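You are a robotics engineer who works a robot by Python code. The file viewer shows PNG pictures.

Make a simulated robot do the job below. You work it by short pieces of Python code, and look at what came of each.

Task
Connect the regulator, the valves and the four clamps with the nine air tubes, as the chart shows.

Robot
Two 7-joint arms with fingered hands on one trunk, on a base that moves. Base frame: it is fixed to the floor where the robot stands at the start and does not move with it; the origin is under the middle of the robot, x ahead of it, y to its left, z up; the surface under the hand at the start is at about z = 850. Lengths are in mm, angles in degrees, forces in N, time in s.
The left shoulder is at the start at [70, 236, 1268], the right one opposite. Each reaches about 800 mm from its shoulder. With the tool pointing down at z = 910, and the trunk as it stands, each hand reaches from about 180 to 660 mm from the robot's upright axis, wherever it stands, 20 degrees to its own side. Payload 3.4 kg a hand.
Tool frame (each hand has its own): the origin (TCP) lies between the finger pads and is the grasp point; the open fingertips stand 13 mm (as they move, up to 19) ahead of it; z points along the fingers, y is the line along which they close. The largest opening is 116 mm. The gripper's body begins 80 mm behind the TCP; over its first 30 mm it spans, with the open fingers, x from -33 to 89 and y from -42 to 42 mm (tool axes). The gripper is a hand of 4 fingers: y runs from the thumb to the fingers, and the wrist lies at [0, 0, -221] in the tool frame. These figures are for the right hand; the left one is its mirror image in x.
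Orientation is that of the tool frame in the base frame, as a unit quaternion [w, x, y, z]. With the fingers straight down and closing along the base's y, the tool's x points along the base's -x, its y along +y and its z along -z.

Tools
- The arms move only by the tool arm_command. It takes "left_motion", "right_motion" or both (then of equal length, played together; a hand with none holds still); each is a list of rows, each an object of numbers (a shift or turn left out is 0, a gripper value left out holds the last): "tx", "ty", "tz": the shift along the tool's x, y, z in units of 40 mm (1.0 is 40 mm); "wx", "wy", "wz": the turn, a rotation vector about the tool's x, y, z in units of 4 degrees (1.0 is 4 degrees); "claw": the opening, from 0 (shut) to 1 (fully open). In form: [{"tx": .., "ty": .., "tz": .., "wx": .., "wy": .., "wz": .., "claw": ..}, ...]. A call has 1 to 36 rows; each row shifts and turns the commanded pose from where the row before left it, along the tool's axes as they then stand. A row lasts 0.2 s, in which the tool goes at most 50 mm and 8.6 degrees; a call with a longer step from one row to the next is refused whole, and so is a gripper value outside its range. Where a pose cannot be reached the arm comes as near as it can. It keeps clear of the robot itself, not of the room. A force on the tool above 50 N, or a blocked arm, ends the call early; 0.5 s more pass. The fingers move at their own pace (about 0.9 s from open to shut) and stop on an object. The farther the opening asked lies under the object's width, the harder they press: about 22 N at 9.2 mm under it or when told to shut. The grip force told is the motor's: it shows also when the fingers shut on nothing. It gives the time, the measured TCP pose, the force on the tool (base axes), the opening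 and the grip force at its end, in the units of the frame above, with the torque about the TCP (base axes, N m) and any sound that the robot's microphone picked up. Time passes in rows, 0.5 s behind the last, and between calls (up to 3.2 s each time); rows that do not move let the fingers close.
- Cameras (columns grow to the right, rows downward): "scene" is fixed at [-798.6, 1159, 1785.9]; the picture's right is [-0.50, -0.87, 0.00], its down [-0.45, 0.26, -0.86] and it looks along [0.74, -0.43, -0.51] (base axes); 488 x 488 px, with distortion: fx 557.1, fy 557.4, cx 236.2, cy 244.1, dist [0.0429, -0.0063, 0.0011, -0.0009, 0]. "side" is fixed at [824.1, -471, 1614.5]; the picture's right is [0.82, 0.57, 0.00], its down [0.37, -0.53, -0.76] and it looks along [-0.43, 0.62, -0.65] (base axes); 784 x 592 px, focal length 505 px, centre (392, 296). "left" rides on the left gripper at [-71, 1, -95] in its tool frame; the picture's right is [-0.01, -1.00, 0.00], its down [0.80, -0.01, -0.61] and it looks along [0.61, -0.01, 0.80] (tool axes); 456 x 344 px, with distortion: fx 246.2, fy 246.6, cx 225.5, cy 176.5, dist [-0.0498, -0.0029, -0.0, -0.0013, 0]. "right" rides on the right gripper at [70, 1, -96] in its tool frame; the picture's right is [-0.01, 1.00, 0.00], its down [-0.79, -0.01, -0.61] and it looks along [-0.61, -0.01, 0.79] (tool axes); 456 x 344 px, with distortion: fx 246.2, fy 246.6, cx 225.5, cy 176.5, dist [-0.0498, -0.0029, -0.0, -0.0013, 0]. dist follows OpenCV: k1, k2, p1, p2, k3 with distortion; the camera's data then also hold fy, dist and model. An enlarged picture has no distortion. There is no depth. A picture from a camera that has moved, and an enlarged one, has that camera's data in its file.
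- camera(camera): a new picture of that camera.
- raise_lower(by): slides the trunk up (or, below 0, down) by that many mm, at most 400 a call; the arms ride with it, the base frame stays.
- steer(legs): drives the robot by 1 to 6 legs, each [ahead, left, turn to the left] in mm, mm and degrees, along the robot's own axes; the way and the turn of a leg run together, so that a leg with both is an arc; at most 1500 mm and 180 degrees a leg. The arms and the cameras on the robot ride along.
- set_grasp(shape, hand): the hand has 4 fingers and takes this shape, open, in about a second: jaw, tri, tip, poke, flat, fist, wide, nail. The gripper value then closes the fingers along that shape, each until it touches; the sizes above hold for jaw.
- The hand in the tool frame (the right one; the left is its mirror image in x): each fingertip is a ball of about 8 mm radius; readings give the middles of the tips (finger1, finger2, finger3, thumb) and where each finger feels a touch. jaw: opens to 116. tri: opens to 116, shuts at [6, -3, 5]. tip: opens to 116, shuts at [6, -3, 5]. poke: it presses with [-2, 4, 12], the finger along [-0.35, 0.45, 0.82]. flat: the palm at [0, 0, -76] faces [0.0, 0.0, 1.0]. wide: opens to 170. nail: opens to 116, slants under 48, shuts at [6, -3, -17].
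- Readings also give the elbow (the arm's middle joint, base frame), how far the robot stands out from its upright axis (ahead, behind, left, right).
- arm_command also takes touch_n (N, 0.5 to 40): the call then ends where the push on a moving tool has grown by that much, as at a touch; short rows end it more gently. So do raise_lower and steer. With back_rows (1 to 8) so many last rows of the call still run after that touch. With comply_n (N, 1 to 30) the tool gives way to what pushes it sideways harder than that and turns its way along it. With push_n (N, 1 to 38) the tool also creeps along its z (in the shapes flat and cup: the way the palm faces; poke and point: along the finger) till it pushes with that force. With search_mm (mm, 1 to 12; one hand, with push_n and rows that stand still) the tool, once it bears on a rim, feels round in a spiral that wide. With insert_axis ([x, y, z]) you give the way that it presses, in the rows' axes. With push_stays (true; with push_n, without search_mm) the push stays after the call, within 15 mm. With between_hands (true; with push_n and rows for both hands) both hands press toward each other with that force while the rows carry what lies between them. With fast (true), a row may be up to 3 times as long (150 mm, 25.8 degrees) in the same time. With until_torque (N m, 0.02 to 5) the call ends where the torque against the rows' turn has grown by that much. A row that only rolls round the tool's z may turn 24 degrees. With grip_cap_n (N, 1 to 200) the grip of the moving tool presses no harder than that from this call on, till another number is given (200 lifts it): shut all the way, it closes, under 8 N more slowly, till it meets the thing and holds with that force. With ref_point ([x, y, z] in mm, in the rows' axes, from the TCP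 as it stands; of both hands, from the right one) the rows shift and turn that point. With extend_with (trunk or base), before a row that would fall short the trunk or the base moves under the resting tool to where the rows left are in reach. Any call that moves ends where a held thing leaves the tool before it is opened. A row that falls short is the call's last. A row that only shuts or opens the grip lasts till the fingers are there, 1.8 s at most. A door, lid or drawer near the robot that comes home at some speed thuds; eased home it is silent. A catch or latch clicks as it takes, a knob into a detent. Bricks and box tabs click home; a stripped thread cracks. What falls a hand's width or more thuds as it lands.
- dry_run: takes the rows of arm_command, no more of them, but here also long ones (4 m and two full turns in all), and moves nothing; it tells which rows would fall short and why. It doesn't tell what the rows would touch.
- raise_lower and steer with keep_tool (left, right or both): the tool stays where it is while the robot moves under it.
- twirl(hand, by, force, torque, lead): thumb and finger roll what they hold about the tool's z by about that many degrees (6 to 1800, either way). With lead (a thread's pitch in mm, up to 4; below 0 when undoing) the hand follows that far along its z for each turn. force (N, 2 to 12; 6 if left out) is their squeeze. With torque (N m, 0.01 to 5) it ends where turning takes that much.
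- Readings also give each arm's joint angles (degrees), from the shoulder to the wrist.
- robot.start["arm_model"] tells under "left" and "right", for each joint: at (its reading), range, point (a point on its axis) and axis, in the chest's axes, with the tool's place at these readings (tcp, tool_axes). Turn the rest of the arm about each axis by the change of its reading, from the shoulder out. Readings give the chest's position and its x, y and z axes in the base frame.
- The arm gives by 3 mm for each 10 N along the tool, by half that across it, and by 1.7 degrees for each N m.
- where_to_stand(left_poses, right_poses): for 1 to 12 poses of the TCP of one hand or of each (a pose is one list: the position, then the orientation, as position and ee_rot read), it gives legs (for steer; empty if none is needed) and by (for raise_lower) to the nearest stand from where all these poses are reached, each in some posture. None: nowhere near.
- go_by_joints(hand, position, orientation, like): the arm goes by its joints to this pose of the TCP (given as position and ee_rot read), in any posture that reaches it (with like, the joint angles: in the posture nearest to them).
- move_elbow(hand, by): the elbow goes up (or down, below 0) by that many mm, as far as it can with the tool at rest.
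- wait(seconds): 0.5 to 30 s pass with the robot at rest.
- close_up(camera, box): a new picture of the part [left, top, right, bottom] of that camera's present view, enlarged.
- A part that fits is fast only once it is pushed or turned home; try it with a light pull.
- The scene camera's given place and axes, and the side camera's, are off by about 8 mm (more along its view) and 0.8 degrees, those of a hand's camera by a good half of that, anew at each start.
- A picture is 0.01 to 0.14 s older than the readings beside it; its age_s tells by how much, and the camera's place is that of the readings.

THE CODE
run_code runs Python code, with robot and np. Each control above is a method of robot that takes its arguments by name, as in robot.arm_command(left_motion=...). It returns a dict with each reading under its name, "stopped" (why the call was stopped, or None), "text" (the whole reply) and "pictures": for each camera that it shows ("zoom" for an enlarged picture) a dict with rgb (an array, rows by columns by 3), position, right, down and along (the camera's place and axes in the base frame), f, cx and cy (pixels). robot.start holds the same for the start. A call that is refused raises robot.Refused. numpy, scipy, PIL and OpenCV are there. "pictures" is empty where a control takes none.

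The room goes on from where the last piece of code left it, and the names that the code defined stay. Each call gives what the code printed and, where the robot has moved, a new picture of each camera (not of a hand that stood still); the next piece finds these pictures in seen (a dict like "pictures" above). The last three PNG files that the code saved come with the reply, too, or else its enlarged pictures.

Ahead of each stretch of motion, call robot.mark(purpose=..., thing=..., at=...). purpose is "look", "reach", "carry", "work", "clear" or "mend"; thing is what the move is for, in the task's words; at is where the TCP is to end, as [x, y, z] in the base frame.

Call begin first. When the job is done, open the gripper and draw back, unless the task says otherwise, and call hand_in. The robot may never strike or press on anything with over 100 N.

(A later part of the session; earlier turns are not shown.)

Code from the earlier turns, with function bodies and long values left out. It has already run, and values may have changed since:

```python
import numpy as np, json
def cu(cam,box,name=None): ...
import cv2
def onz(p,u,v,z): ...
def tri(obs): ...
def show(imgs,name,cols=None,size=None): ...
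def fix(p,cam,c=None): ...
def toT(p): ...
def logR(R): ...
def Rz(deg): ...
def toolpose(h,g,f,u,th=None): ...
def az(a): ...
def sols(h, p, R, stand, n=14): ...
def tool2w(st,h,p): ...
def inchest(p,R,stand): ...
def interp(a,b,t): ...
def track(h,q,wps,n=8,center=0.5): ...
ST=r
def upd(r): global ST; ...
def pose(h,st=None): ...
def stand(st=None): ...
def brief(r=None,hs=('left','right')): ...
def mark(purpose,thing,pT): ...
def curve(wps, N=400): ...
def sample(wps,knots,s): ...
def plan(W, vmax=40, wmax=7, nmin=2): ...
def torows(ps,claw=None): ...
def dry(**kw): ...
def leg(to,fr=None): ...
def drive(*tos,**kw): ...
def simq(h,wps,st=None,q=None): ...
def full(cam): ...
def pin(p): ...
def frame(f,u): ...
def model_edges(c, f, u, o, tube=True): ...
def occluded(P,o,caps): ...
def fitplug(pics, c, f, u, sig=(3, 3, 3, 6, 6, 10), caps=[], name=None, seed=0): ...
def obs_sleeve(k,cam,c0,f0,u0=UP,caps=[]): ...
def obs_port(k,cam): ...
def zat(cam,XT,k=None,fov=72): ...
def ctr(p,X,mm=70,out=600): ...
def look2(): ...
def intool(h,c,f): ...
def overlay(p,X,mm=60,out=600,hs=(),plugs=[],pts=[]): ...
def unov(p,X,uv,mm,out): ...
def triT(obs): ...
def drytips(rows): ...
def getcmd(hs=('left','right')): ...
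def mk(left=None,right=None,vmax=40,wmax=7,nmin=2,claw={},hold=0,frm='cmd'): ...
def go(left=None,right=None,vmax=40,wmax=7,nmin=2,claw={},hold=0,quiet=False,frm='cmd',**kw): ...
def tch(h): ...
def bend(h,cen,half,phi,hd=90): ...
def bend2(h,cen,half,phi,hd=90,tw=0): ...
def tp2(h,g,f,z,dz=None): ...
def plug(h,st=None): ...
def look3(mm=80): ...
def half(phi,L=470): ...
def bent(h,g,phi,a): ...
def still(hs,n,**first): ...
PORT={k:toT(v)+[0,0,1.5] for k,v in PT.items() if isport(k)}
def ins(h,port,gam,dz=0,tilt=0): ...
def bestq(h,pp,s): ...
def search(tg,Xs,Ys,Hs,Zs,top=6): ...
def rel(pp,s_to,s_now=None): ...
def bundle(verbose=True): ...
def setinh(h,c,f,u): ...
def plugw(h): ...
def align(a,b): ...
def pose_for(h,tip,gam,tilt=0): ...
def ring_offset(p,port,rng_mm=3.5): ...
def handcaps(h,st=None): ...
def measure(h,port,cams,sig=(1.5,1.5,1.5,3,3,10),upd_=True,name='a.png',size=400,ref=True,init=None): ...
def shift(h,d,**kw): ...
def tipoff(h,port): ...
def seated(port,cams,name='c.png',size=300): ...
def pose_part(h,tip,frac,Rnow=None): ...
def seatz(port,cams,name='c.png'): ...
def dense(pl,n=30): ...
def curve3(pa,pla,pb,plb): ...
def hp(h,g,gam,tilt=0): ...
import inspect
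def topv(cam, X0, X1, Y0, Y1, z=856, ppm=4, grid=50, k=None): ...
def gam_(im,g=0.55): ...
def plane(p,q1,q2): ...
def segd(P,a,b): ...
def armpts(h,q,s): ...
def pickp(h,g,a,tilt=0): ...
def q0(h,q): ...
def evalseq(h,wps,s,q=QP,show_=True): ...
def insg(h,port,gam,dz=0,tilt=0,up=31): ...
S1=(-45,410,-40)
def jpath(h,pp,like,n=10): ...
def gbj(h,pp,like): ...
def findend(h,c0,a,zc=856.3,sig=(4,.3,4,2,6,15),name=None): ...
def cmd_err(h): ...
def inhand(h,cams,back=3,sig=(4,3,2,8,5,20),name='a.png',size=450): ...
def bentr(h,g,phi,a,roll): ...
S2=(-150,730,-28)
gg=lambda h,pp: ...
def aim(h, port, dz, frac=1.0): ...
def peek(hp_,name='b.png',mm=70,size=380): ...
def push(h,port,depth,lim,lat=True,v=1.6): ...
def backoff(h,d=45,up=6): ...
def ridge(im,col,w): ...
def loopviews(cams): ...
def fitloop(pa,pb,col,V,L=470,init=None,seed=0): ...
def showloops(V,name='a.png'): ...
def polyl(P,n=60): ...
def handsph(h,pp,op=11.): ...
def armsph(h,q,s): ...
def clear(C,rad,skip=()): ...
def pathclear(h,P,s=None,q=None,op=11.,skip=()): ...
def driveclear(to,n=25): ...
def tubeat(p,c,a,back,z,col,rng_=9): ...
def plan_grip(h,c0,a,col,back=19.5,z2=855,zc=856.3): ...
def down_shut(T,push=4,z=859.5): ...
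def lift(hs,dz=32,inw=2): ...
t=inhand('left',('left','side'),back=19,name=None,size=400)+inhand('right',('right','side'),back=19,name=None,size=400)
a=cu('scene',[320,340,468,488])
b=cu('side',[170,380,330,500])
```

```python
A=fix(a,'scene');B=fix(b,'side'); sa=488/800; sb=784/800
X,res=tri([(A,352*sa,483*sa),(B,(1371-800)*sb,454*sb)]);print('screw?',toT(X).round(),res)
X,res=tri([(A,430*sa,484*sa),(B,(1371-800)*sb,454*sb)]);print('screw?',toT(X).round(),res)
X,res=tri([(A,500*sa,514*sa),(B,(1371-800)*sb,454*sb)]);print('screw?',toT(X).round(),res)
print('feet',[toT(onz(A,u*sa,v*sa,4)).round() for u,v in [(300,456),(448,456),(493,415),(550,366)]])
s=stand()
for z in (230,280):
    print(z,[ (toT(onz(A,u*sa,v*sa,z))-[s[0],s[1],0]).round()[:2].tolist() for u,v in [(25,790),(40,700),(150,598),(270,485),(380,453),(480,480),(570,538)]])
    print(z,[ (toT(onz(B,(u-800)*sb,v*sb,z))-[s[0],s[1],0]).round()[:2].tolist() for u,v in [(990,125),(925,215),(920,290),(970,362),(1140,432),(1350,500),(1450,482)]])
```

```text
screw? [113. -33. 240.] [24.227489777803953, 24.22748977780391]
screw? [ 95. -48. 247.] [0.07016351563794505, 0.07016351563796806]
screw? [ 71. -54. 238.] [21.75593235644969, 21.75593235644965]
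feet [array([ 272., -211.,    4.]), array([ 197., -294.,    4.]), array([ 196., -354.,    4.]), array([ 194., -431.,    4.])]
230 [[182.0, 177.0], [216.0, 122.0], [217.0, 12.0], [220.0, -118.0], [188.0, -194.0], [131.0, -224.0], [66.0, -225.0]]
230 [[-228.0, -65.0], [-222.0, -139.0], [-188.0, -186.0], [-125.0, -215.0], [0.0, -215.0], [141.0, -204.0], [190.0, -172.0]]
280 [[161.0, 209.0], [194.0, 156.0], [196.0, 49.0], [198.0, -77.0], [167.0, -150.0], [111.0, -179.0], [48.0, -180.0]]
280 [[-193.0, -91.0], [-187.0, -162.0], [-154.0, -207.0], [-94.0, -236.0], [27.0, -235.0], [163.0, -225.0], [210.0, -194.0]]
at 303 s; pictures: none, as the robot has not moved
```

```python
LEGS=np.array([[x,y] for x in (210,260) for y in (986,1036,-227,-277,1120,1170,-370,-420)],float)
def baseclear(s):
    P=(LEGS-[s[0],s[1]])@Rz(s[2])[:2,:2]; d=np.linalg.norm(np.maximum(np.abs(P)-130,0),axis=1)-110
    a=np.radians(s[2]); return round(min(d.min(),385-(s[0]+130*(abs(np.cos(a))+abs(np.sin(a)))+110)))
def search2(tg,Xs,Ys,Hs,Zs,cl=45,top=5):
    out=[]
    for X in Xs:
      for Y in Ys:
        for H in Hs:
          if baseclear((X,Y,H))<cl: continue
          for Z in Zs:
            s=(X,Y,H,Z); rs=[bestq(h,pp,s) for h,pp in tg]; out.append((min(r_[0] for r_ in rs),s,rs))
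    out.sort(key=lambda o:-o[0])
    for m,s,rs in out[:top]: print(round(m),s,'base',baseclear(s),[(r_[1].round(0).astype(int).tolist(),r_[2].round(0).astype(int).tolist()) for r_ in rs])
    return out
print(baseclear(stand()),baseclear(S1),baseclear(S2))
o=search2([('left',insg('left','LB',92,0,8)),('right',insg('right','B1',175,0,6))],[-120,-90,-60,-30],[740,780,820,860],[-15,-25,-35],[1340],top=8)
```

```text
155 137 164
30 (-60, 820, -35, 1340) base 51 [([2, 32, -7, 74, 124, -55, -13], [243, 1068, 1109]), ([-6, 7, -60, 91, 87, 30, 5], [-158, 588, 1065])]
30 (-90, 820, -25, 1340) base 54 [([25, 22, -19, 51, 119, -62, -15], [231, 1034, 1120]), ([-8, 7, -52, 92, 87, 33, 5], [-151, 575, 1066])]
29 (-30, 780, -25, 1340) base 48 [([7, 30, -16, 74, 122, -57, -12], [237, 1059, 1106]), ([-19, 6, -54, 97, 74, 35, 8], [-141, 561, 1075])]
29 (-60, 780, -15, 1340) base 49 [([28, 18, -26, 50, 117, -65, -15], [227, 1022, 1120]), ([-20, 6, -48, 98, 76, 39, 8], [-131, 547, 1075])]
28 (-30, 780, -35, 1340) base 66 [([-9, 35, -2, 82, 127, -55, -14], [243, 1065, 1114]), ([-12, 5, -62, 92, 80, 33, 6], [-149, 572, 1069])]
28 (-120, 820, -25, 1340) base 78 [([36, 19, -18, 34, 118, -68, -21], [232, 1003, 1144]), ([-1, 5, -55, 87, 92, 35, 5], [-148, 569, 1065])]
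28 (-120, 860, -35, 1340) base 66 [([22, 26, -12, 50, 121, -61, -16], [235, 1040, 1123]), ([7, 5, -60, 82, 96, 29, 7], [-162, 600, 1069])]
28 (-90, 780, -15, 1340) base 71 [([38, 13, -25, 32, 117, -70, -21], [230, 991, 1146]), ([-13, 5, -49, 94, 82, 40, 6], [-130, 543, 1069])]
at 303 s; pictures: none, as the robot has not moved
```

```python
def relv(pp,s_from,s_to): return rel(pp,s_to,s_from)
def carrycheck(Lw,Rw,S,Ld,Rd):
    d=dry(left=Lw+[rel(p,S) for p in Ld],right=Rw+[rel(p,S) for p in Rd])
    rows,P=mk(left=Lw,right=Rw); print('spans',[round(np.linalg.norm(gg('left',a)-gg('right',b))) for a,b in zip(P['left'],P['right'])][::2])
    s0=stand(); S_=(*S,s0[3]); L=leg(S,s0); a=np.radians(L[2])
    for h,W,D in (('left',Lw,Ld),('right',Rw,Rd)):
        q=pathclear(h,P[h],op=0); pc=inchest(*W[-1],s0); best=(1e9,)
        for t in np.linspace(0,1,30):
            at=a*t; Vm=np.array([[np.sin(at),-(1-np.cos(at))],[1-np.cos(at),np.sin(at)]])/a if abs(a)>1e-4 else np.eye(2)*t
            dd=Rz(s0[2])[:2,:2]@Vm@np.array(L[:2]); s=(s0[0]+dd[0],s0[1]+dd[1],s0[2]+L[2]*t,s0[3])
            pp=(Rz(s[2])@pc[0]+[s[0],s[1],s[3]],Rz(s[2])@pc[1]); C,rd=handsph(h,pp,0); sx=-1 if h=='right' else 1
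            C=np.vstack([C,pp[0]+pp[1]@[sx*40,0,-15],pp[0]+pp[1]@[sx*62,0,-15]]); rd=np.r_[rd,8,5]
            for c in (clear(C,rd),clear(*armsph(h,q,s))):
                if c[0]<best[0]: best=c+(round(t,2),)
        print('  drive',best,'base',min(baseclear((s0[0]+(S[0]-s0[0])*t,s0[1]+(S[1]-s0[1])*t,s0[2]+L[2]*t)) for t in np.linspace(0,1,20)))
        PP=plan({h:[pp]+D},25,5)[h]; pathclear(h,PP,S_,q,op=0)
    return d
S4=(-65,795,-27)
Lh=hp('left',(501,740,1195),92,12); Rh=hp('right',(295,692,1205),200,8)
Lw=[bentr('left',(465,330,1010),25,87,5),bentr('left',(470,335,1125),58,72,32),rel(Lh,S4)]
Rw=[bentr('right',(440,-95,1005),25,267,0),bentr('right',(375,15,1125),58,252,-6),rel(Rh,S4)]
Ld=[hp('left',(501,732,1080),92,9),insg('left','LB',92,25,8)]; Rd=[hp('right',(305,700,1085),190,7),insg('right','B1',180,25,5)]
d=carrycheck(Lw,Rw,S4,Ld,Rd)
```

```text
23 rows; right hand would fall short: row 23 (row 23: joint 7 at its end (1 is at the shoulder); short by 12.0 mm and 1.0 degrees; another posture of the arm reaches the last pose; with extend_with the robot looks for a place from which the rows are in reach)
left fingertips at the last pose, as now bent (base frame): [[408.0, 439.0, 1021.0], [403.0, 442.0, 983.0], [389.0, 430.0, 983.0], [394.0, 426.0, 1021.0]]
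right fingertips at the last pose, as now bent (base frame): [[280.0, 285.0, 1018.0], [277.0, 282.0, 980.0], [267.0, 295.0, 980.0], [270.0, 296.0, 1018.0]]
spans [452, 447, 432, 410, 379, 341, 293, 246, 217]
left hand (59, 'B4MB', [442.0, 474.0, 1080.0], 47, 6) arm (45, 'A4MA', [302.0, 566.0, 1135.0], 10, 10) q [ 17.  52. -10. 103. 115. -51.  32.]
  drive (50, 'A4MA', [316.0, 575.0, 1140.0], 11, np.float64(0.07)) base 57
left hand (111, 'B4MB', [501.0, 607.0, 974.0], 18, 11) arm (281, 'B4MB', [501.0, 607.0, 974.0], 13, 11) q [ 11.  23.  -3.  71. 108. -65.  -5.]
right hand (297, 'B4MB', [407.0, 470.0, 1065.0], 0, 17) arm (458, 'B4MB', [400.0, 471.0, 1061.0], 13, 17) q [ 22.  27. -61. 141.  -8. -52. 128.]
  drive (30, 'A4MA', [294.0, 561.0, 1130.0], 49, np.float64(0.72)) base 57
right hand (55, 'A4MA', [326.0, 581.0, 1141.0], 14, 3) arm (161, 'A4MA', [276.0, 551.0, 1103.0], 13, 5) q [-35. -20. -27.  99. -54.  11. 111.]
at 303 s; pictures: scene, side
```

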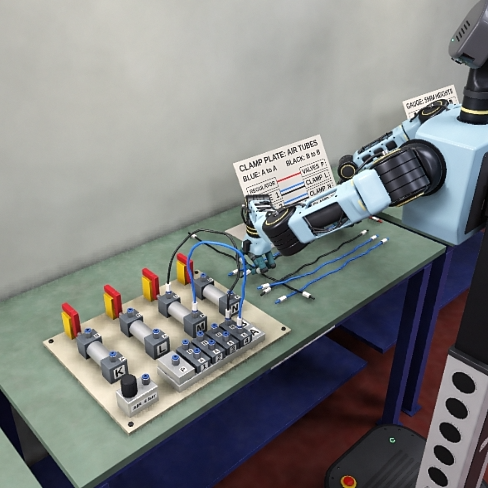

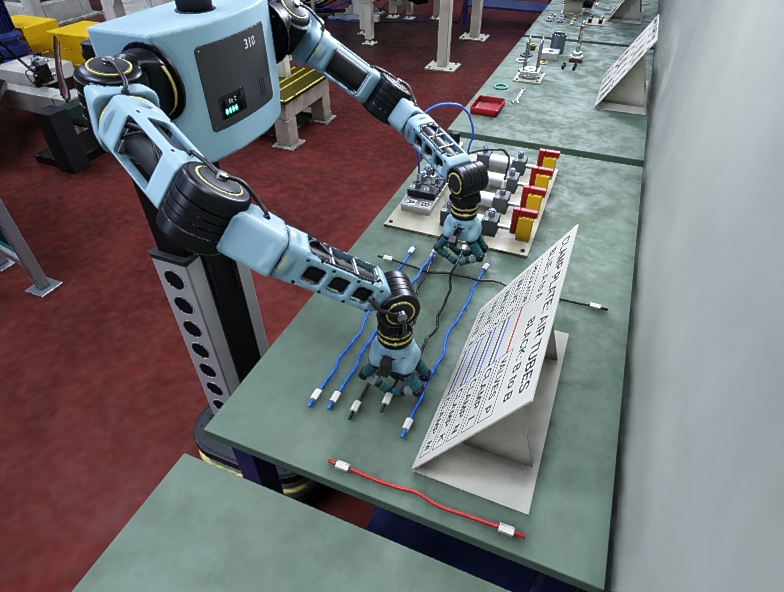

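```python
Rh=hp('right',(295,692,1210),218,8)
Rw=[bentr('right',(440,-95,1005),25,267,0),bentr('right',(375,15,1125),58,252,4),rel(Rh,S4)]
Ld=[hp('left',(501,732,1080),92,9),hp('left',(501,729,1010),91,8),insg('left','LB',90,10,8)]
for gf in (195,180):
    Rd=[hp('right',(305,700,1090),217,7),hp('right',(308,699,1010),212,6),insg('right','B1',gf,10,5)]
    d=carrycheck(Lw,Rw,S4,Ld,Rd)
```

```text
25 rows; every row is in reach
left fingertips at the last pose, as now bent (base frame): [[408.0, 439.0, 1006.0], [403.0, 441.0, 968.0], [389.0, 430.0, 968.0], [394.0, 425.0, 1005.0]]
right fingertips at the last pose, as now bent (base frame): [[281.0, 286.0, 1003.0], [279.0, 284.0, 965.0], [266.0, 293.0, 965.0], [268.0, 295.0, 1003.0]]
spans [452, 447, 431, 410, 378, 339, 292, 246, 217]
left hand (59, 'B4MB', [442.0, 474.0, 1080.0], 47, 6) arm (45, 'A4MA', [302.0, 566.0, 1135.0], 10, 10) q [ 17.  52. -10. 103. 115. -51.  32.]
  drive (50, 'A4MA', [316.0, 575.0, 1140.0], 11, np.float64(0.07)) base 57
left hand (109, 'B4MB', [502.0, 606.0, 982.0], 9, 11) arm (279, 'B4MB', [501.0, 607.0, 974.0], 13, 11) q [ 13.  22.  -4.  64. 109. -68.  -9.]
right hand (302, 'B4MB', [414.0, 469.0, 1068.0], 0, 17) arm (469, 'B4MB', [407.0, 470.0, 1065.0], 13, 17) q [ 36.  40. -62. 137.  24. -32. 119.]
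  drive (34, 'A4MA', [294.0, 561.0, 1130.0], 49, np.float64(0.72)) base 57
right hand (42, 'A4MA', [341.0, 590.0, 1140.0], 14, 4) arm (91, 'A4MA', [271.0, 549.0, 1082.0], 13, 7) q [-16.   7. -41.  98.   2.   3.  83.]
27 rows; every row is in reach
left fingertips at the last pose, as now bent (base frame): [[408.0, 438.0, 1006.0], [403.0, 441.0, 968.0], [389.0, 429.0, 968.0], [394.0, 425.0, 1006.0]]
right fingertips at the last pose, as now bent (base frame): [[280.0, 284.0, 1003.0], [277.0, 282.0, 965.0], [267.0, 294.0, 965.0], [270.0, 296.0, 1003.0]]
spans [452, 447, 431, 410, 378, 339, 292, 246, 217]
left hand (59, 'B4MB', [442.0, 474.0, 1080.0], 47, 6) arm (45, 'A4MA', [302.0, 566.0, 1135.0], 10, 10) q [ 17.  52. -10. 103. 115. -51.  32.]
  drive (50, 'A4MA', [316.0, 575.0, 1140.0], 11, np.float64(0.07)) base 57
left hand (109, 'B4MB', [502.0, 606.0, 982.0], 9, 11) arm (279, 'B4MB', [501.0, 607.0, 974.0], 13, 11) q [ 13.  22.  -4.  64. 109. -68.  -9.]
right hand (302, 'B4MB', [414.0, 469.0, 1068.0], 0, 17) arm (469, 'B4MB', [407.0, 470.0, 1065.0], 13, 17) q [ 36.  40. -62. 137.  24. -32. 119.]
  drive (34, 'A4MA', [294.0, 561.0, 1130.0], 49, np.float64(0.72)) base 57
right hand (42, 'A4MA', [341.0, 590.0, 1140.0], 14, 4) arm (90, 'A4MA', [269.0, 550.0, 1065.0], 13, 8) q [-30. -12. -32.  95.  -5.  10.  70.]
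at 303 s; pictures: scene, side
```

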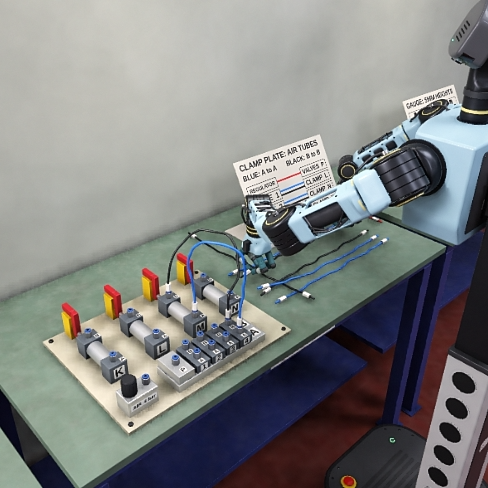

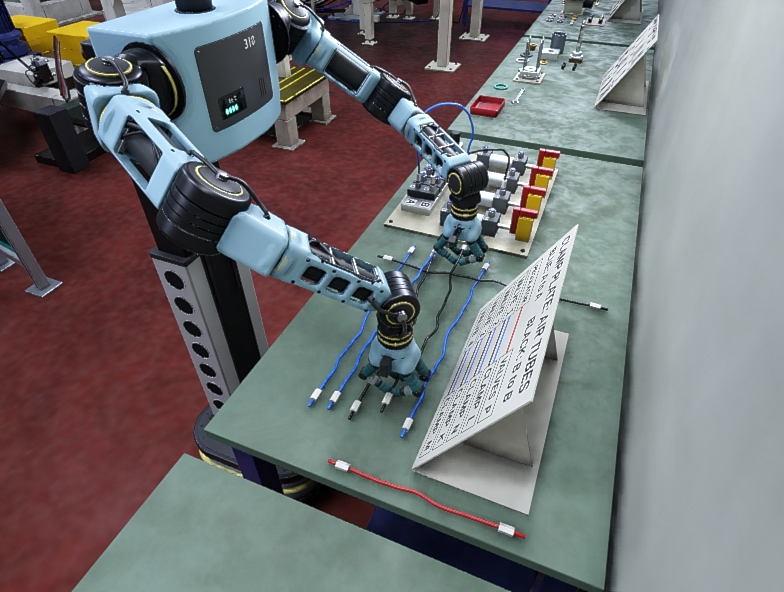

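```python
Lh=hp('left',(501,740,1200),85,12)
Lw=[bentr('left',(465,330,1010),25,87,5),bentr('left',(470,335,1128),58,72,30),rel(Lh,S4)]
mark('carry','black air tube to valve 1 port B and clamp L port B',Ld[-1][0])
d=dry(left=Lw,right=Rw)
if 'short' not in d['text']:
    r=go(left=Lw,right=Rw,vmax=35,wmax=6.5)
    full('side');full('scene')
    t=inhand('left',('left','side'),back=19,sig=(2,2,2,6,5,20),name=None,size=400)+inhand('right',('right','side'),back=19,sig=(2,2,2,6,5,20),name=None,size=400); show(t,'a.png',cols=4); driveclear(S4)
```

```text
17 rows; every row is in reach
left fingertips at the last pose, as now bent (base frame): [[402.0, 445.0, 1237.0], [396.0, 450.0, 1200.0], [381.0, 440.0, 1200.0], [387.0, 433.0, 1237.0]]
right fingertips at the last pose, as now bent (base frame): [[272.0, 276.0, 1247.0], [271.0, 271.0, 1210.0], [255.0, 274.0, 1210.0], [257.0, 279.0, 1247.0]]
t 308.3 stand [ -49.3  134.     0.4 1344.3] stopped: None ['left_touch: [-, -, [25.3, -5.5, -16.2], -]', 'right_touch: [-, [-23.2, 1.9, -15.5], -, -]']
  left g [ 478.2  345.8 1198.9] f [-0.079, 0.189, -0.979] u [ 0.37 -0.91 -0.21] F [ 0.4  0.  -0.5] T [0.01 0.04 0.01] w 0.9 9.5 q [ 24.  54. -17.  98. 124. -57.  25.]
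  right g [ 317.7  207.3 1209.6] f [-0.059, -0.13, -0.99] u [ 0.41  0.9  -0.14] F [-1.3 -0.6  0.3] T [-0.02 -0.01 -0.01] w 0.0 9.4 q [ 116.   31. -132.  138.  144.   42.   45.]
left in hand [array([ 37.22,  -1.58, -16.15]), array([ 0.99, -0.14,  0.  ])]
right in hand [array([-37.3 ,   0.51, -14.15]), array([-1.  , -0.01,  0.06])]
drive left (55, 'A4MA', [311.0, 572.0, 1139.0], 10, np.float64(0.04))
drive right (61, 'A4MA', [316.0, 575.0, 1140.0], 13, np.float64(0.88))
at 308 s; pictures: scene, right, left, side, a.png
```

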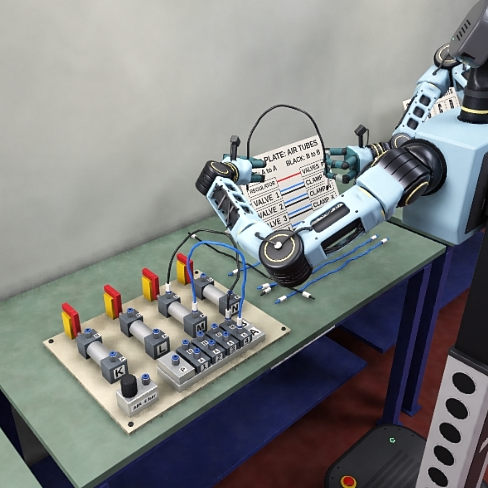

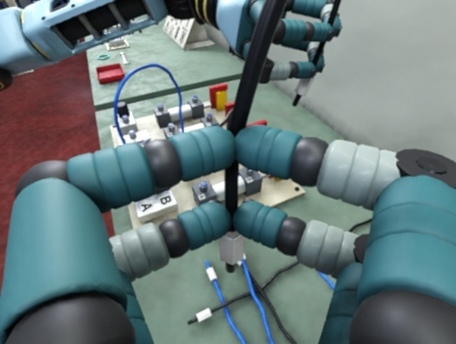

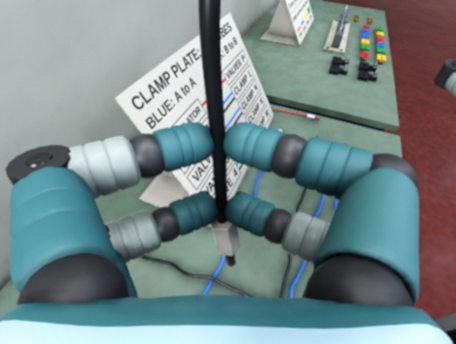

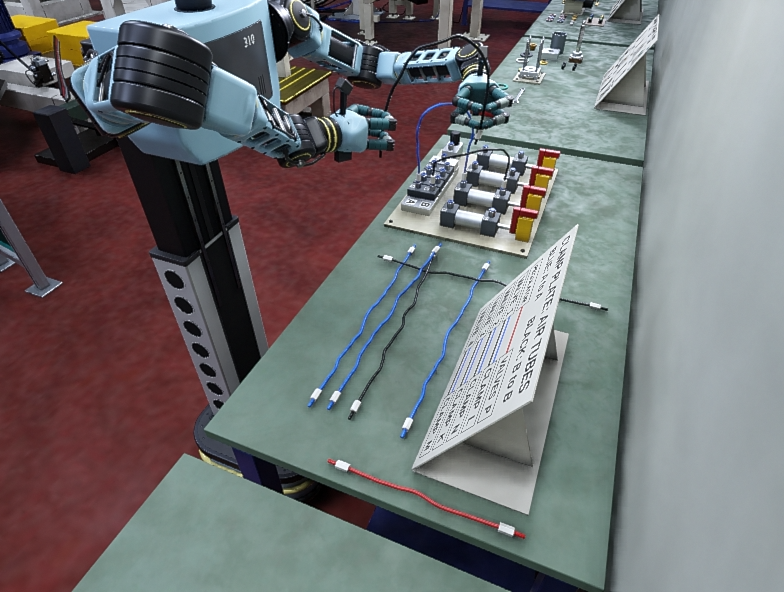

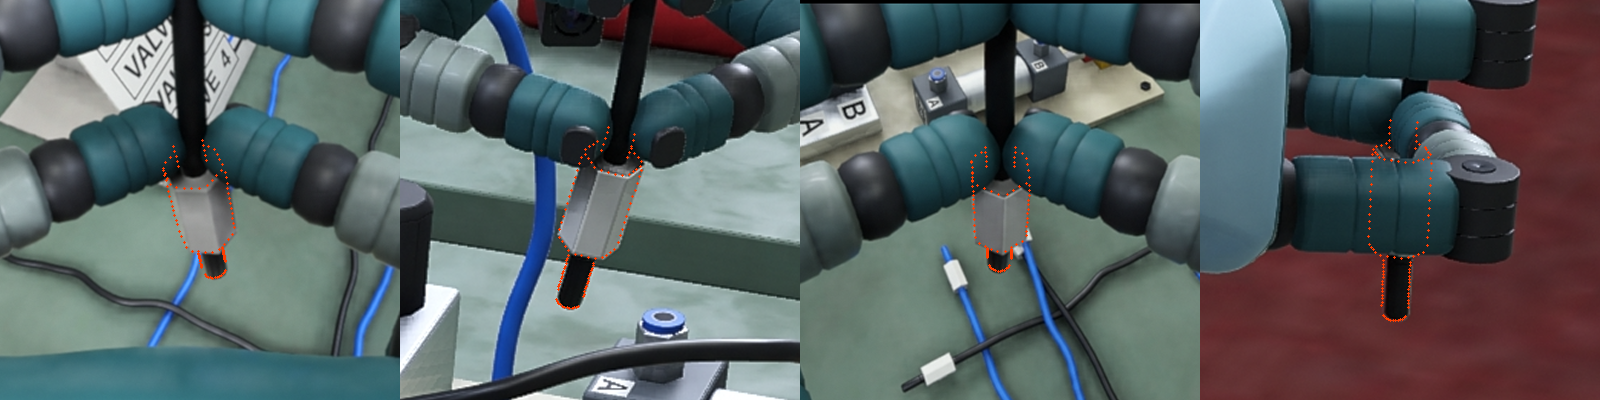

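```python
r=drive(S4)
def pf(h,port,d,gam,tilt=0): return pose_for(h,PORT[port]+np.array(d,float),gam,tilt)
Ld=[hp('left',(501,733,1085),87,9),pf('left','LB',(0,1,45),88,3),pf('left','LB',(0,0,9),88,2)]
Rd=[hp('right',(305,700,1095),213,7),pf('right','B1',(-3,1,48),203,2),pf('right','B1',(0,0,9),182,1)]
d=dry(left=Ld,right=Rd); rows,P=mk(left=Ld,right=Rd); pathclear('left',P['left'],op=0); pathclear('right',P['right'],op=0)
C,rd=handsph('left',Ld[-1],0); print('left lowest',(C[:,2]-rd).min(),C[np.argmin(C[:,2]-rd)].round())
```

```text
t 312.8 stand [ -67.   787.4  -26.6 1344.3] stopped: None ['left_touch: [-, -, [24.8, -6.2, -16.3], -]', 'right_touch: [-, [-23.2, 1.8, -14.8], -, -]']
  left g [ 501.3  737.6 1199.5] f [0.017, 0.204, -0.979] u [-0.09 -0.97 -0.2 ] F [ 0.4  0.4 -0.3] T [0.01 0.02 0.03] w 0.9 9.9 q [ 24.  54. -17.  98. 124. -57.  25.]
  right g [ 295.   687.4 1211.1] f [-0.113, -0.089, -0.99] u [ 0.78  0.61 -0.14] F [ 0.3  0.3 -0.4] T [ 0.02 -0.    0.  ] w 0.0 10.4 q [ 116.   31. -132.  138.  144.   42.   45.]
10 rows; every row is in reach
left fingertips at the last pose, as now bent (base frame): [[330.0, 820.0, 1022.0], [333.0, 821.0, 984.0], [316.0, 818.0, 981.0], [312.0, 816.0, 1019.0]]
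right fingertips at the last pose, as now bent (base frame): [[152.0, 743.0, 1018.0], [150.0, 742.0, 980.0], [145.0, 759.0, 980.0], [148.0, 758.0, 1017.0]]
left hand (109, 'B4MB', [501.0, 607.0, 974.0], 27, 8) arm (280, 'B4MB', [501.0, 607.0, 974.0], 13, 8) q [ 15.  21.  -3.  60. 113. -74. -22.]
right hand (44, 'A4MA', [341.0, 590.0, 1140.0], 14, 3) arm (105, 'A4MA', [274.0, 550.0, 1097.0], 13, 4) q [  33.   18. -102.   97.  118.   66.   14.]
left lowest 949.4012983091927 [507. 835. 965.]
at 313 s; pictures: scene, right, left, side
```

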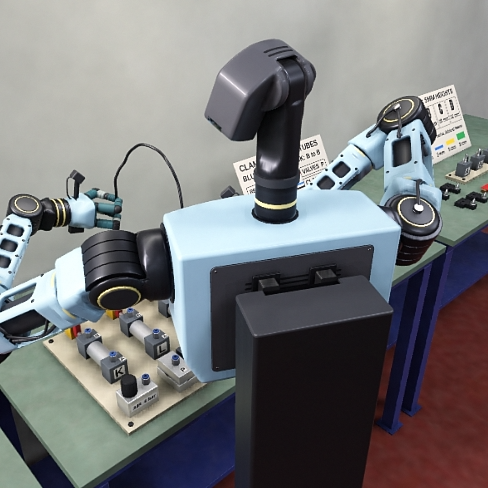

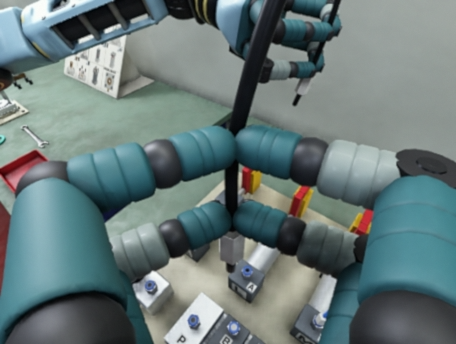

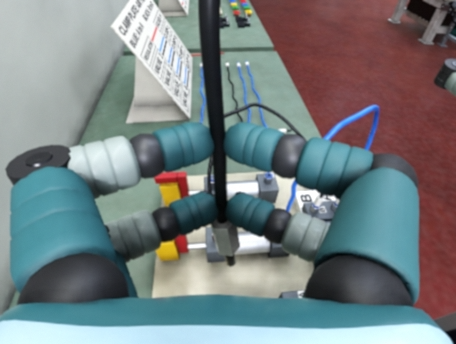

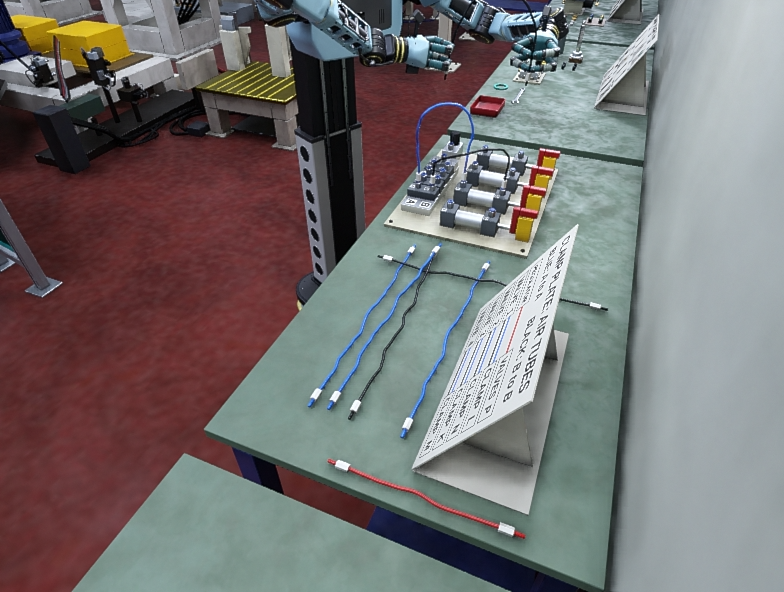

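```python
full('side'); p,R=pose('right'); pz=zat('side',p+R@[0,0,-130],fov=300); pr,o,Rc_=pin(pz)
xs=np.arange(110,-80,-1/3.);zs=np.arange(-280,10,1/3.); G=p+xs[:,None,None]*R[:,0]+zs[None,:,None]*R[:,2]; uv=pr(G).astype(np.float32); im=cv2.remap(gam_(pz['rgb'],.7),uv[...,0],uv[...,1],cv2.INTER_CUBIC)
for x in range(-80,111,20):
    for z in range(-280,10,20):
        cv2.drawMarker(im,(int((z+280)*3),int((110-x)*3)),(255,255,0),cv2.MARKER_CROSS,5,1)
    cv2.putText(im,str(x),(2,int((110-x)*3)),0,.4,(255,255,0),1)
for z in range(-280,10,40): cv2.putText(im,str(z),(int((z+280)*3),12),0,.4,(255,255,0),1)
print(R.T@(o-p)); 
full('scene'); p,R=pose('left'); pz=zat('scene',p+R@[0,0,-130],fov=330)
show([im,gam_(pz['rgb'],.7)],'a.png'); print(R.T@(pin(pz)[1]-p))
```

```text
[ 307.07 1300.76 -569.31]
[ -459.05 -1062.82  -600.22]
at 313 s; pictures: a.png
```

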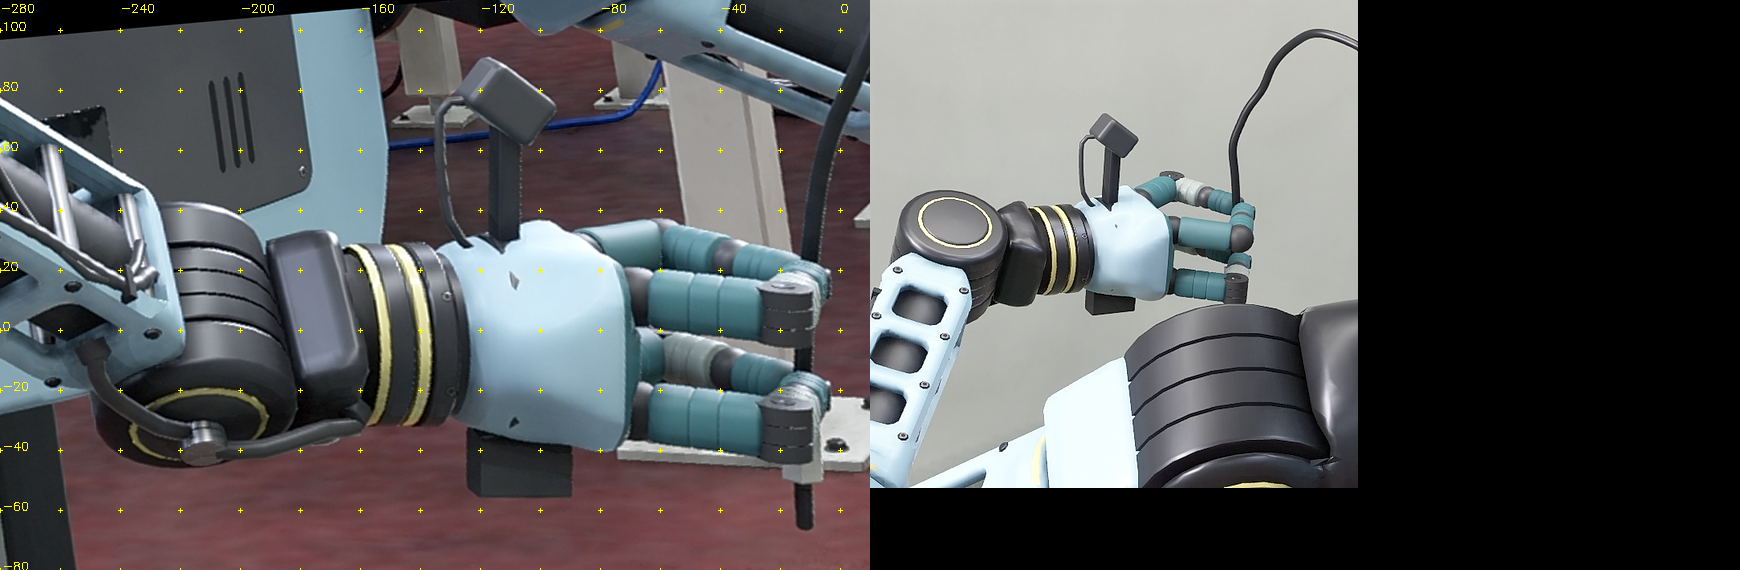

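```python
src=inspect.getsource(handsph).replace("(-sx*40,0,-125,16)","(-sx*43,0,-118,11),(-sx*43,0,-103,11)").replace("(sx*45,0,-125,12),(sx*60,0,-112,12),(sx*75,0,-100,16)","(sx*45,0,-115,10),(sx*60,0,-115,10),(sx*74,0,-110,17)"); exec(src)
Ld=[hp('left',(501,733,1085),90,9),pf('left','LB',(0,1,45),97,3),pf('left','LB',(0,0,9),99,2)]
d=dry(left=Ld,right=Rd)
if 'short' not in d['text']:
    r=go(left=Ld,right=Rd,vmax=32,wmax=5)
    full('side');full('scene')
    measure('left','LB',('left','side'),sig=(2,2,2,4,4,15),name='a.png',size=450)
    measure('right','B1',('right','side'),sig=(2,2,2,4,4,15),name='b.png',size=450)
```

```text
10 rows; every row is in reach
left fingertips at the last pose, as now bent (base frame): [[331.0, 820.0, 1022.0], [334.0, 822.0, 984.0], [317.0, 816.0, 981.0], [313.0, 814.0, 1019.0]]
right fingertips at the last pose, as now bent (base frame): [[152.0, 743.0, 1018.0], [150.0, 742.0, 980.0], [145.0, 759.0, 980.0], [148.0, 758.0, 1017.0]]
t 315.9 stand [ -66.9  787.5  -26.6 1338.6] stopped: None ['left_touch: [-, -, [24.9, -5.6, -15.7], -]', 'right_touch: [-, [-22.5, 1.4, -16.0], [-22.8, -2.6, -15.1], -]']
  left g [500.5 724.7 980.6] f [0.134, 0.057, -0.989] u [ 0.15 -0.99 -0.04] F [0.6 0.3 0. ] T [-0.01 -0.01  0.01] w 0.9 9.4 q [  5.  28. -10.  76. 126. -53. -22.]
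  right g [312.5 698.1 979.6] f [-0.079, -0.01, -0.997] u [ 1.    0.04 -0.08] F [-0.1  0.1 -0.7] T [ 0.03 -0.03  0.  ] w 0.0 10.1 q [  50.   12. -120.   99.  131.   79.   22.]
  left port offset [0.27 0.82] 0.93
  side port offset [0.09 0.07] 1.1
 tip-port [-0.6  0.1  8.4] f [-0.003, 0.026, -1.0] in hand [array([ 35.96,  -2.48, -16.98]), array([ 0.99, -0.14,  0.01])]
  right port offset [ 0.58 -0.65] 0.9
  side port offset [-0.01  0.17] 1.07
 tip-port [-0.2  4.1  7.8] f [-0.028, 0.04, -0.999] in hand [array([-38.36,  -2.43, -13.44]), array([-1.  , -0.05,  0.05])]
at 316 s; pictures: scene, right, left, side, a.png, b.png
```

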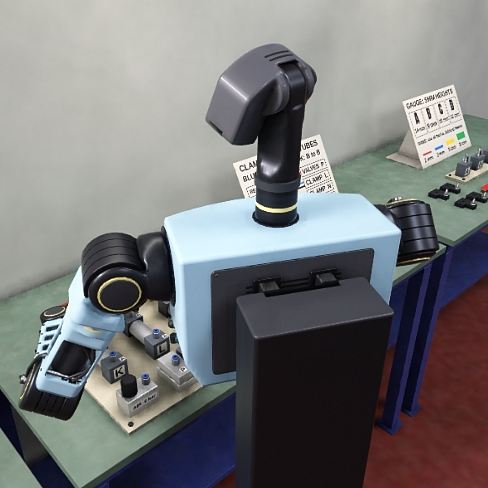

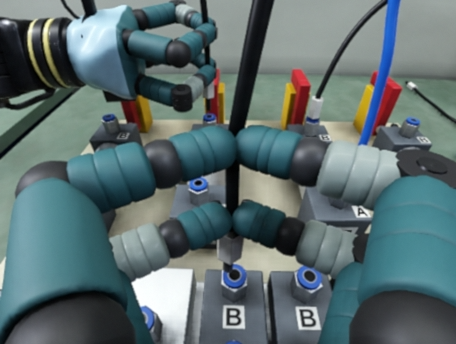

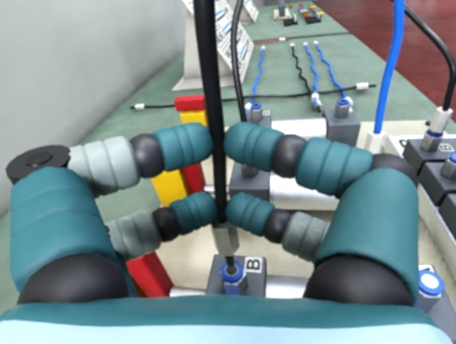

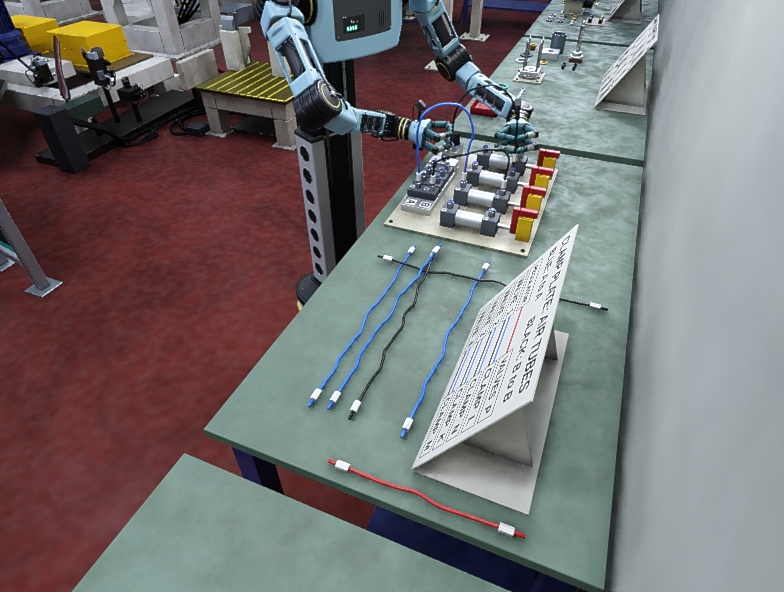

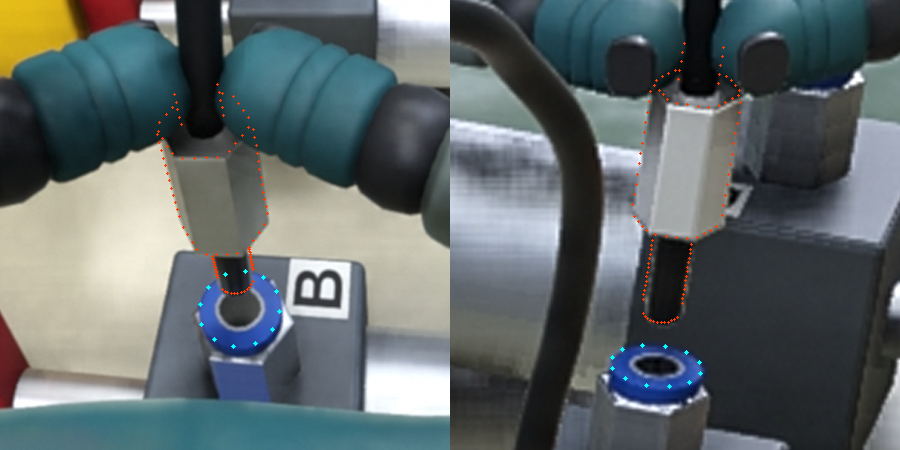

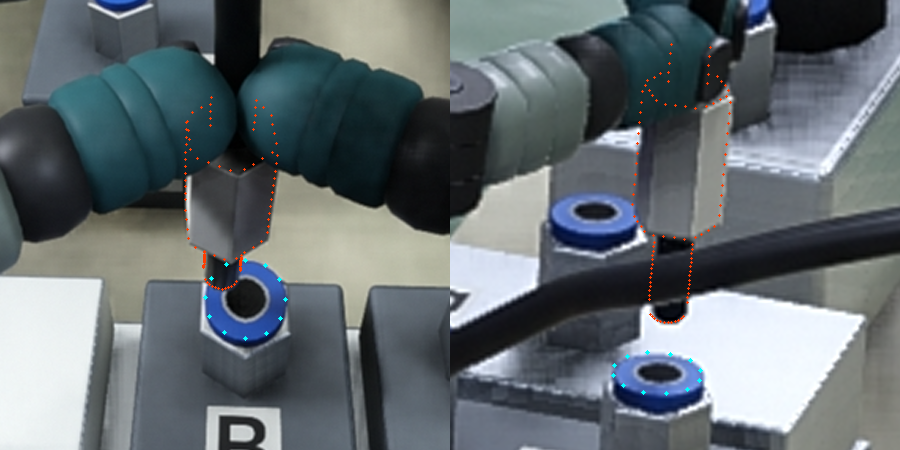

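```python
mark('work','black air tube into valve 1 port B and clamp L port B',aim('left','LB',-15)[0])
def enter(T,dz0=2.5):
    r=go(**{h:[aim(h,p,dz0)] for h,p in T.items()},vmax=3,quiet=True); print({h:tipoff(h,p) for h,p in T.items()})
    r=go(**{h:[aim(h,p,0.5,0),aim(h,p,-3.5,0)] for h,p in T.items()},vmax=2,touch_n=3.5); print({h:tipoff(h,p) for h,p in T.items()}); return r
r=enter({'left':'LB','right':'B1'})
peek([('left','LB',('left','side')),('right','B1',('right','side'))])
```

```text
{'left': array([0.5, 0.1, 3.5]), 'right': array([0.2, 3. , 3. ])}
t 319.0 stand [ -66.9  787.5  -26.6 1338.6] stopped: stopped in row 7 (right hand): the force on the tool changed by as much as was asked; the commanded pose now lies on the row's line, as far along as the tool got ['left_touch: [-, -, [25.0, -6.1, -15.9], -]', 'right_touch: [-, [-23.1, 2.1, -15.3], [-22.6, -3.4, -15.0], -]', "stopped in row 7 (right hand): the force on the tool changed by as much as was asked; the commanded pose now lies on the row's line, as far along as the tool got"]
  left g [500.1 726.  970.9] f [0.137, 0.029, -0.99] u [ 0.15 -0.99 -0.01] F [ 0.2 -0.3 -0.5] T [-0.02 -0.01 -0.01] w 0.9 10.3 q [  6.  26.  -9.  71. 127. -56. -26.]
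  right g [312.8 691.9 971.6] f [-0.052, -0.048, -0.998] u [ 1.    0.03 -0.05] F [ 0.2 -1.   0. ] T [-0.05  0.03  0.  ] w 0.0 14.3 q [  49.   12. -121.   97.  128.   79.   22.]
{'left': array([-0.9,  0.2, -1.3]), 'right': array([ 1.3, -3.9, -0.3])}
at 319 s; pictures: scene, right, left, side, b.png
```

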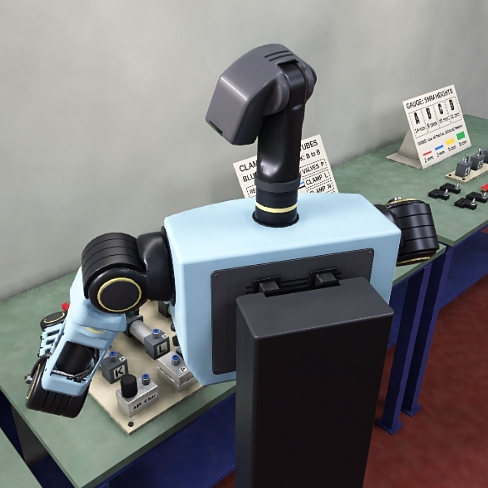

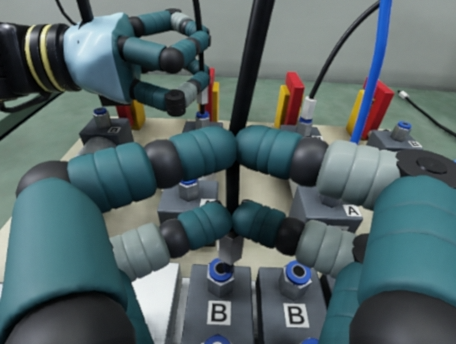

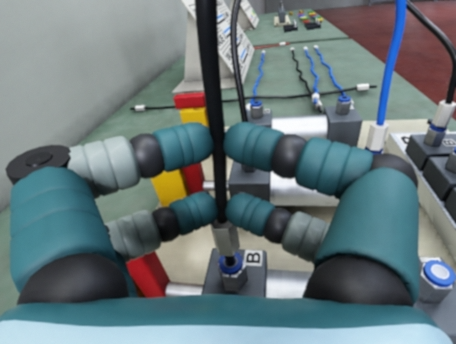

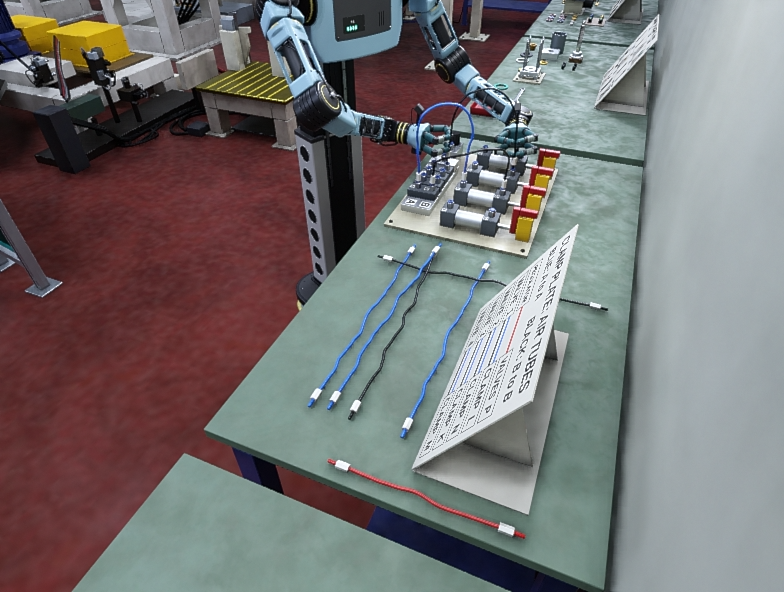

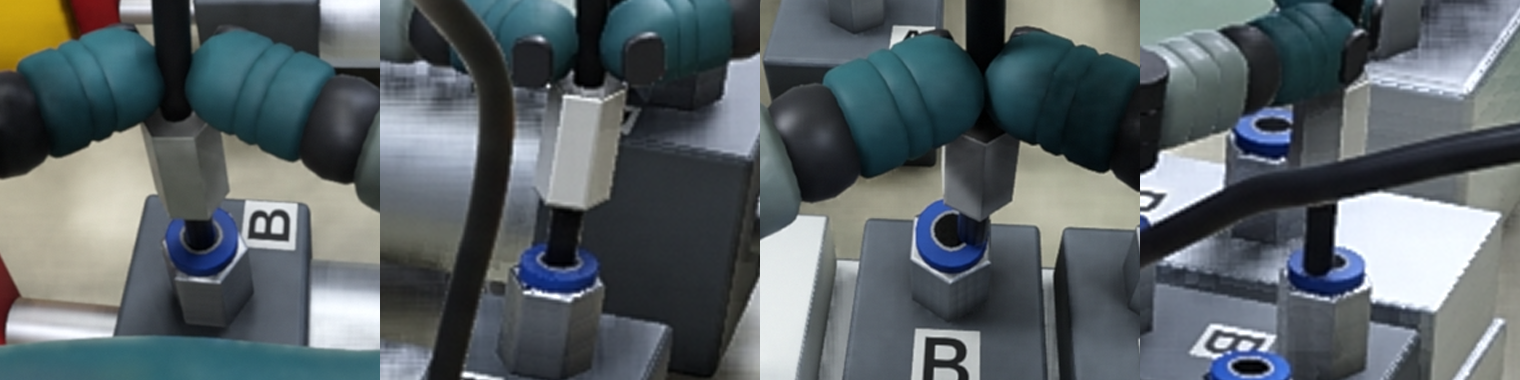

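```python
print('cmd-pose',cmd_err('right').round(1),cmd_err('left').round(1))
def aim0(h,port,dz,frac=0.0,dxy=(0,0)):
    C=getcmd([h])[h]; P=pose(h); t=pose_part(h,PORT[port]+[dxy[0],dxy[1],dz],frac)
    return t[0], (t[1]@P[1].T)@C[1]
C=getcmd(['right'])['right']
r=go(right=[(C[0]+[0,0,2.5],C[1]),aim0('right','B1',2.5)],vmax=2.5,hold=3); print(tipoff('right','B1'),cmd_err('right').round(1))
measure('right','B1',('right','side'),sig=(1,1.5,1.5,3,3,8),name='b.png',size=450)
```

```text
cmd-pose [-1.7  1.1 -0.7] [0.  0.1 0.9]
t 320.7 stand [ -66.9  787.5  -26.6 1338.6] stopped: None ['left_touch: [-, -, [24.8, -7.1, -15.6], -]', 'right_touch: [-, [-23.8, 2.7, -16.8], [-22.6, -2.9, -15.4], -]']
  right g [312.8 695.7 973. ] f [-0.049, -0.046, -0.998] u [ 1.    0.03 -0.05] F [-0.4 -0.2 -0.4] T [-0.01 -0.03  0.01] w 0.0 10.2 q [  49.   12. -120.   97.  128.   80.   22.]
[ 1.5 -0.   1.1] [-1.   0.   1.3]
  right port offset [ 1.21 -0.26] 0.89
  side port offset [0.02 0.1 ] 1.02
 tip-port [ 0.3 -0.4 -0.5] f [-0.014, 0.028, -1.0] in hand [array([-40.11,  -1.5 , -14.04]), array([-1.  , -0.07,  0.04])]
at 321 s; pictures: scene, right, side, b.png
```

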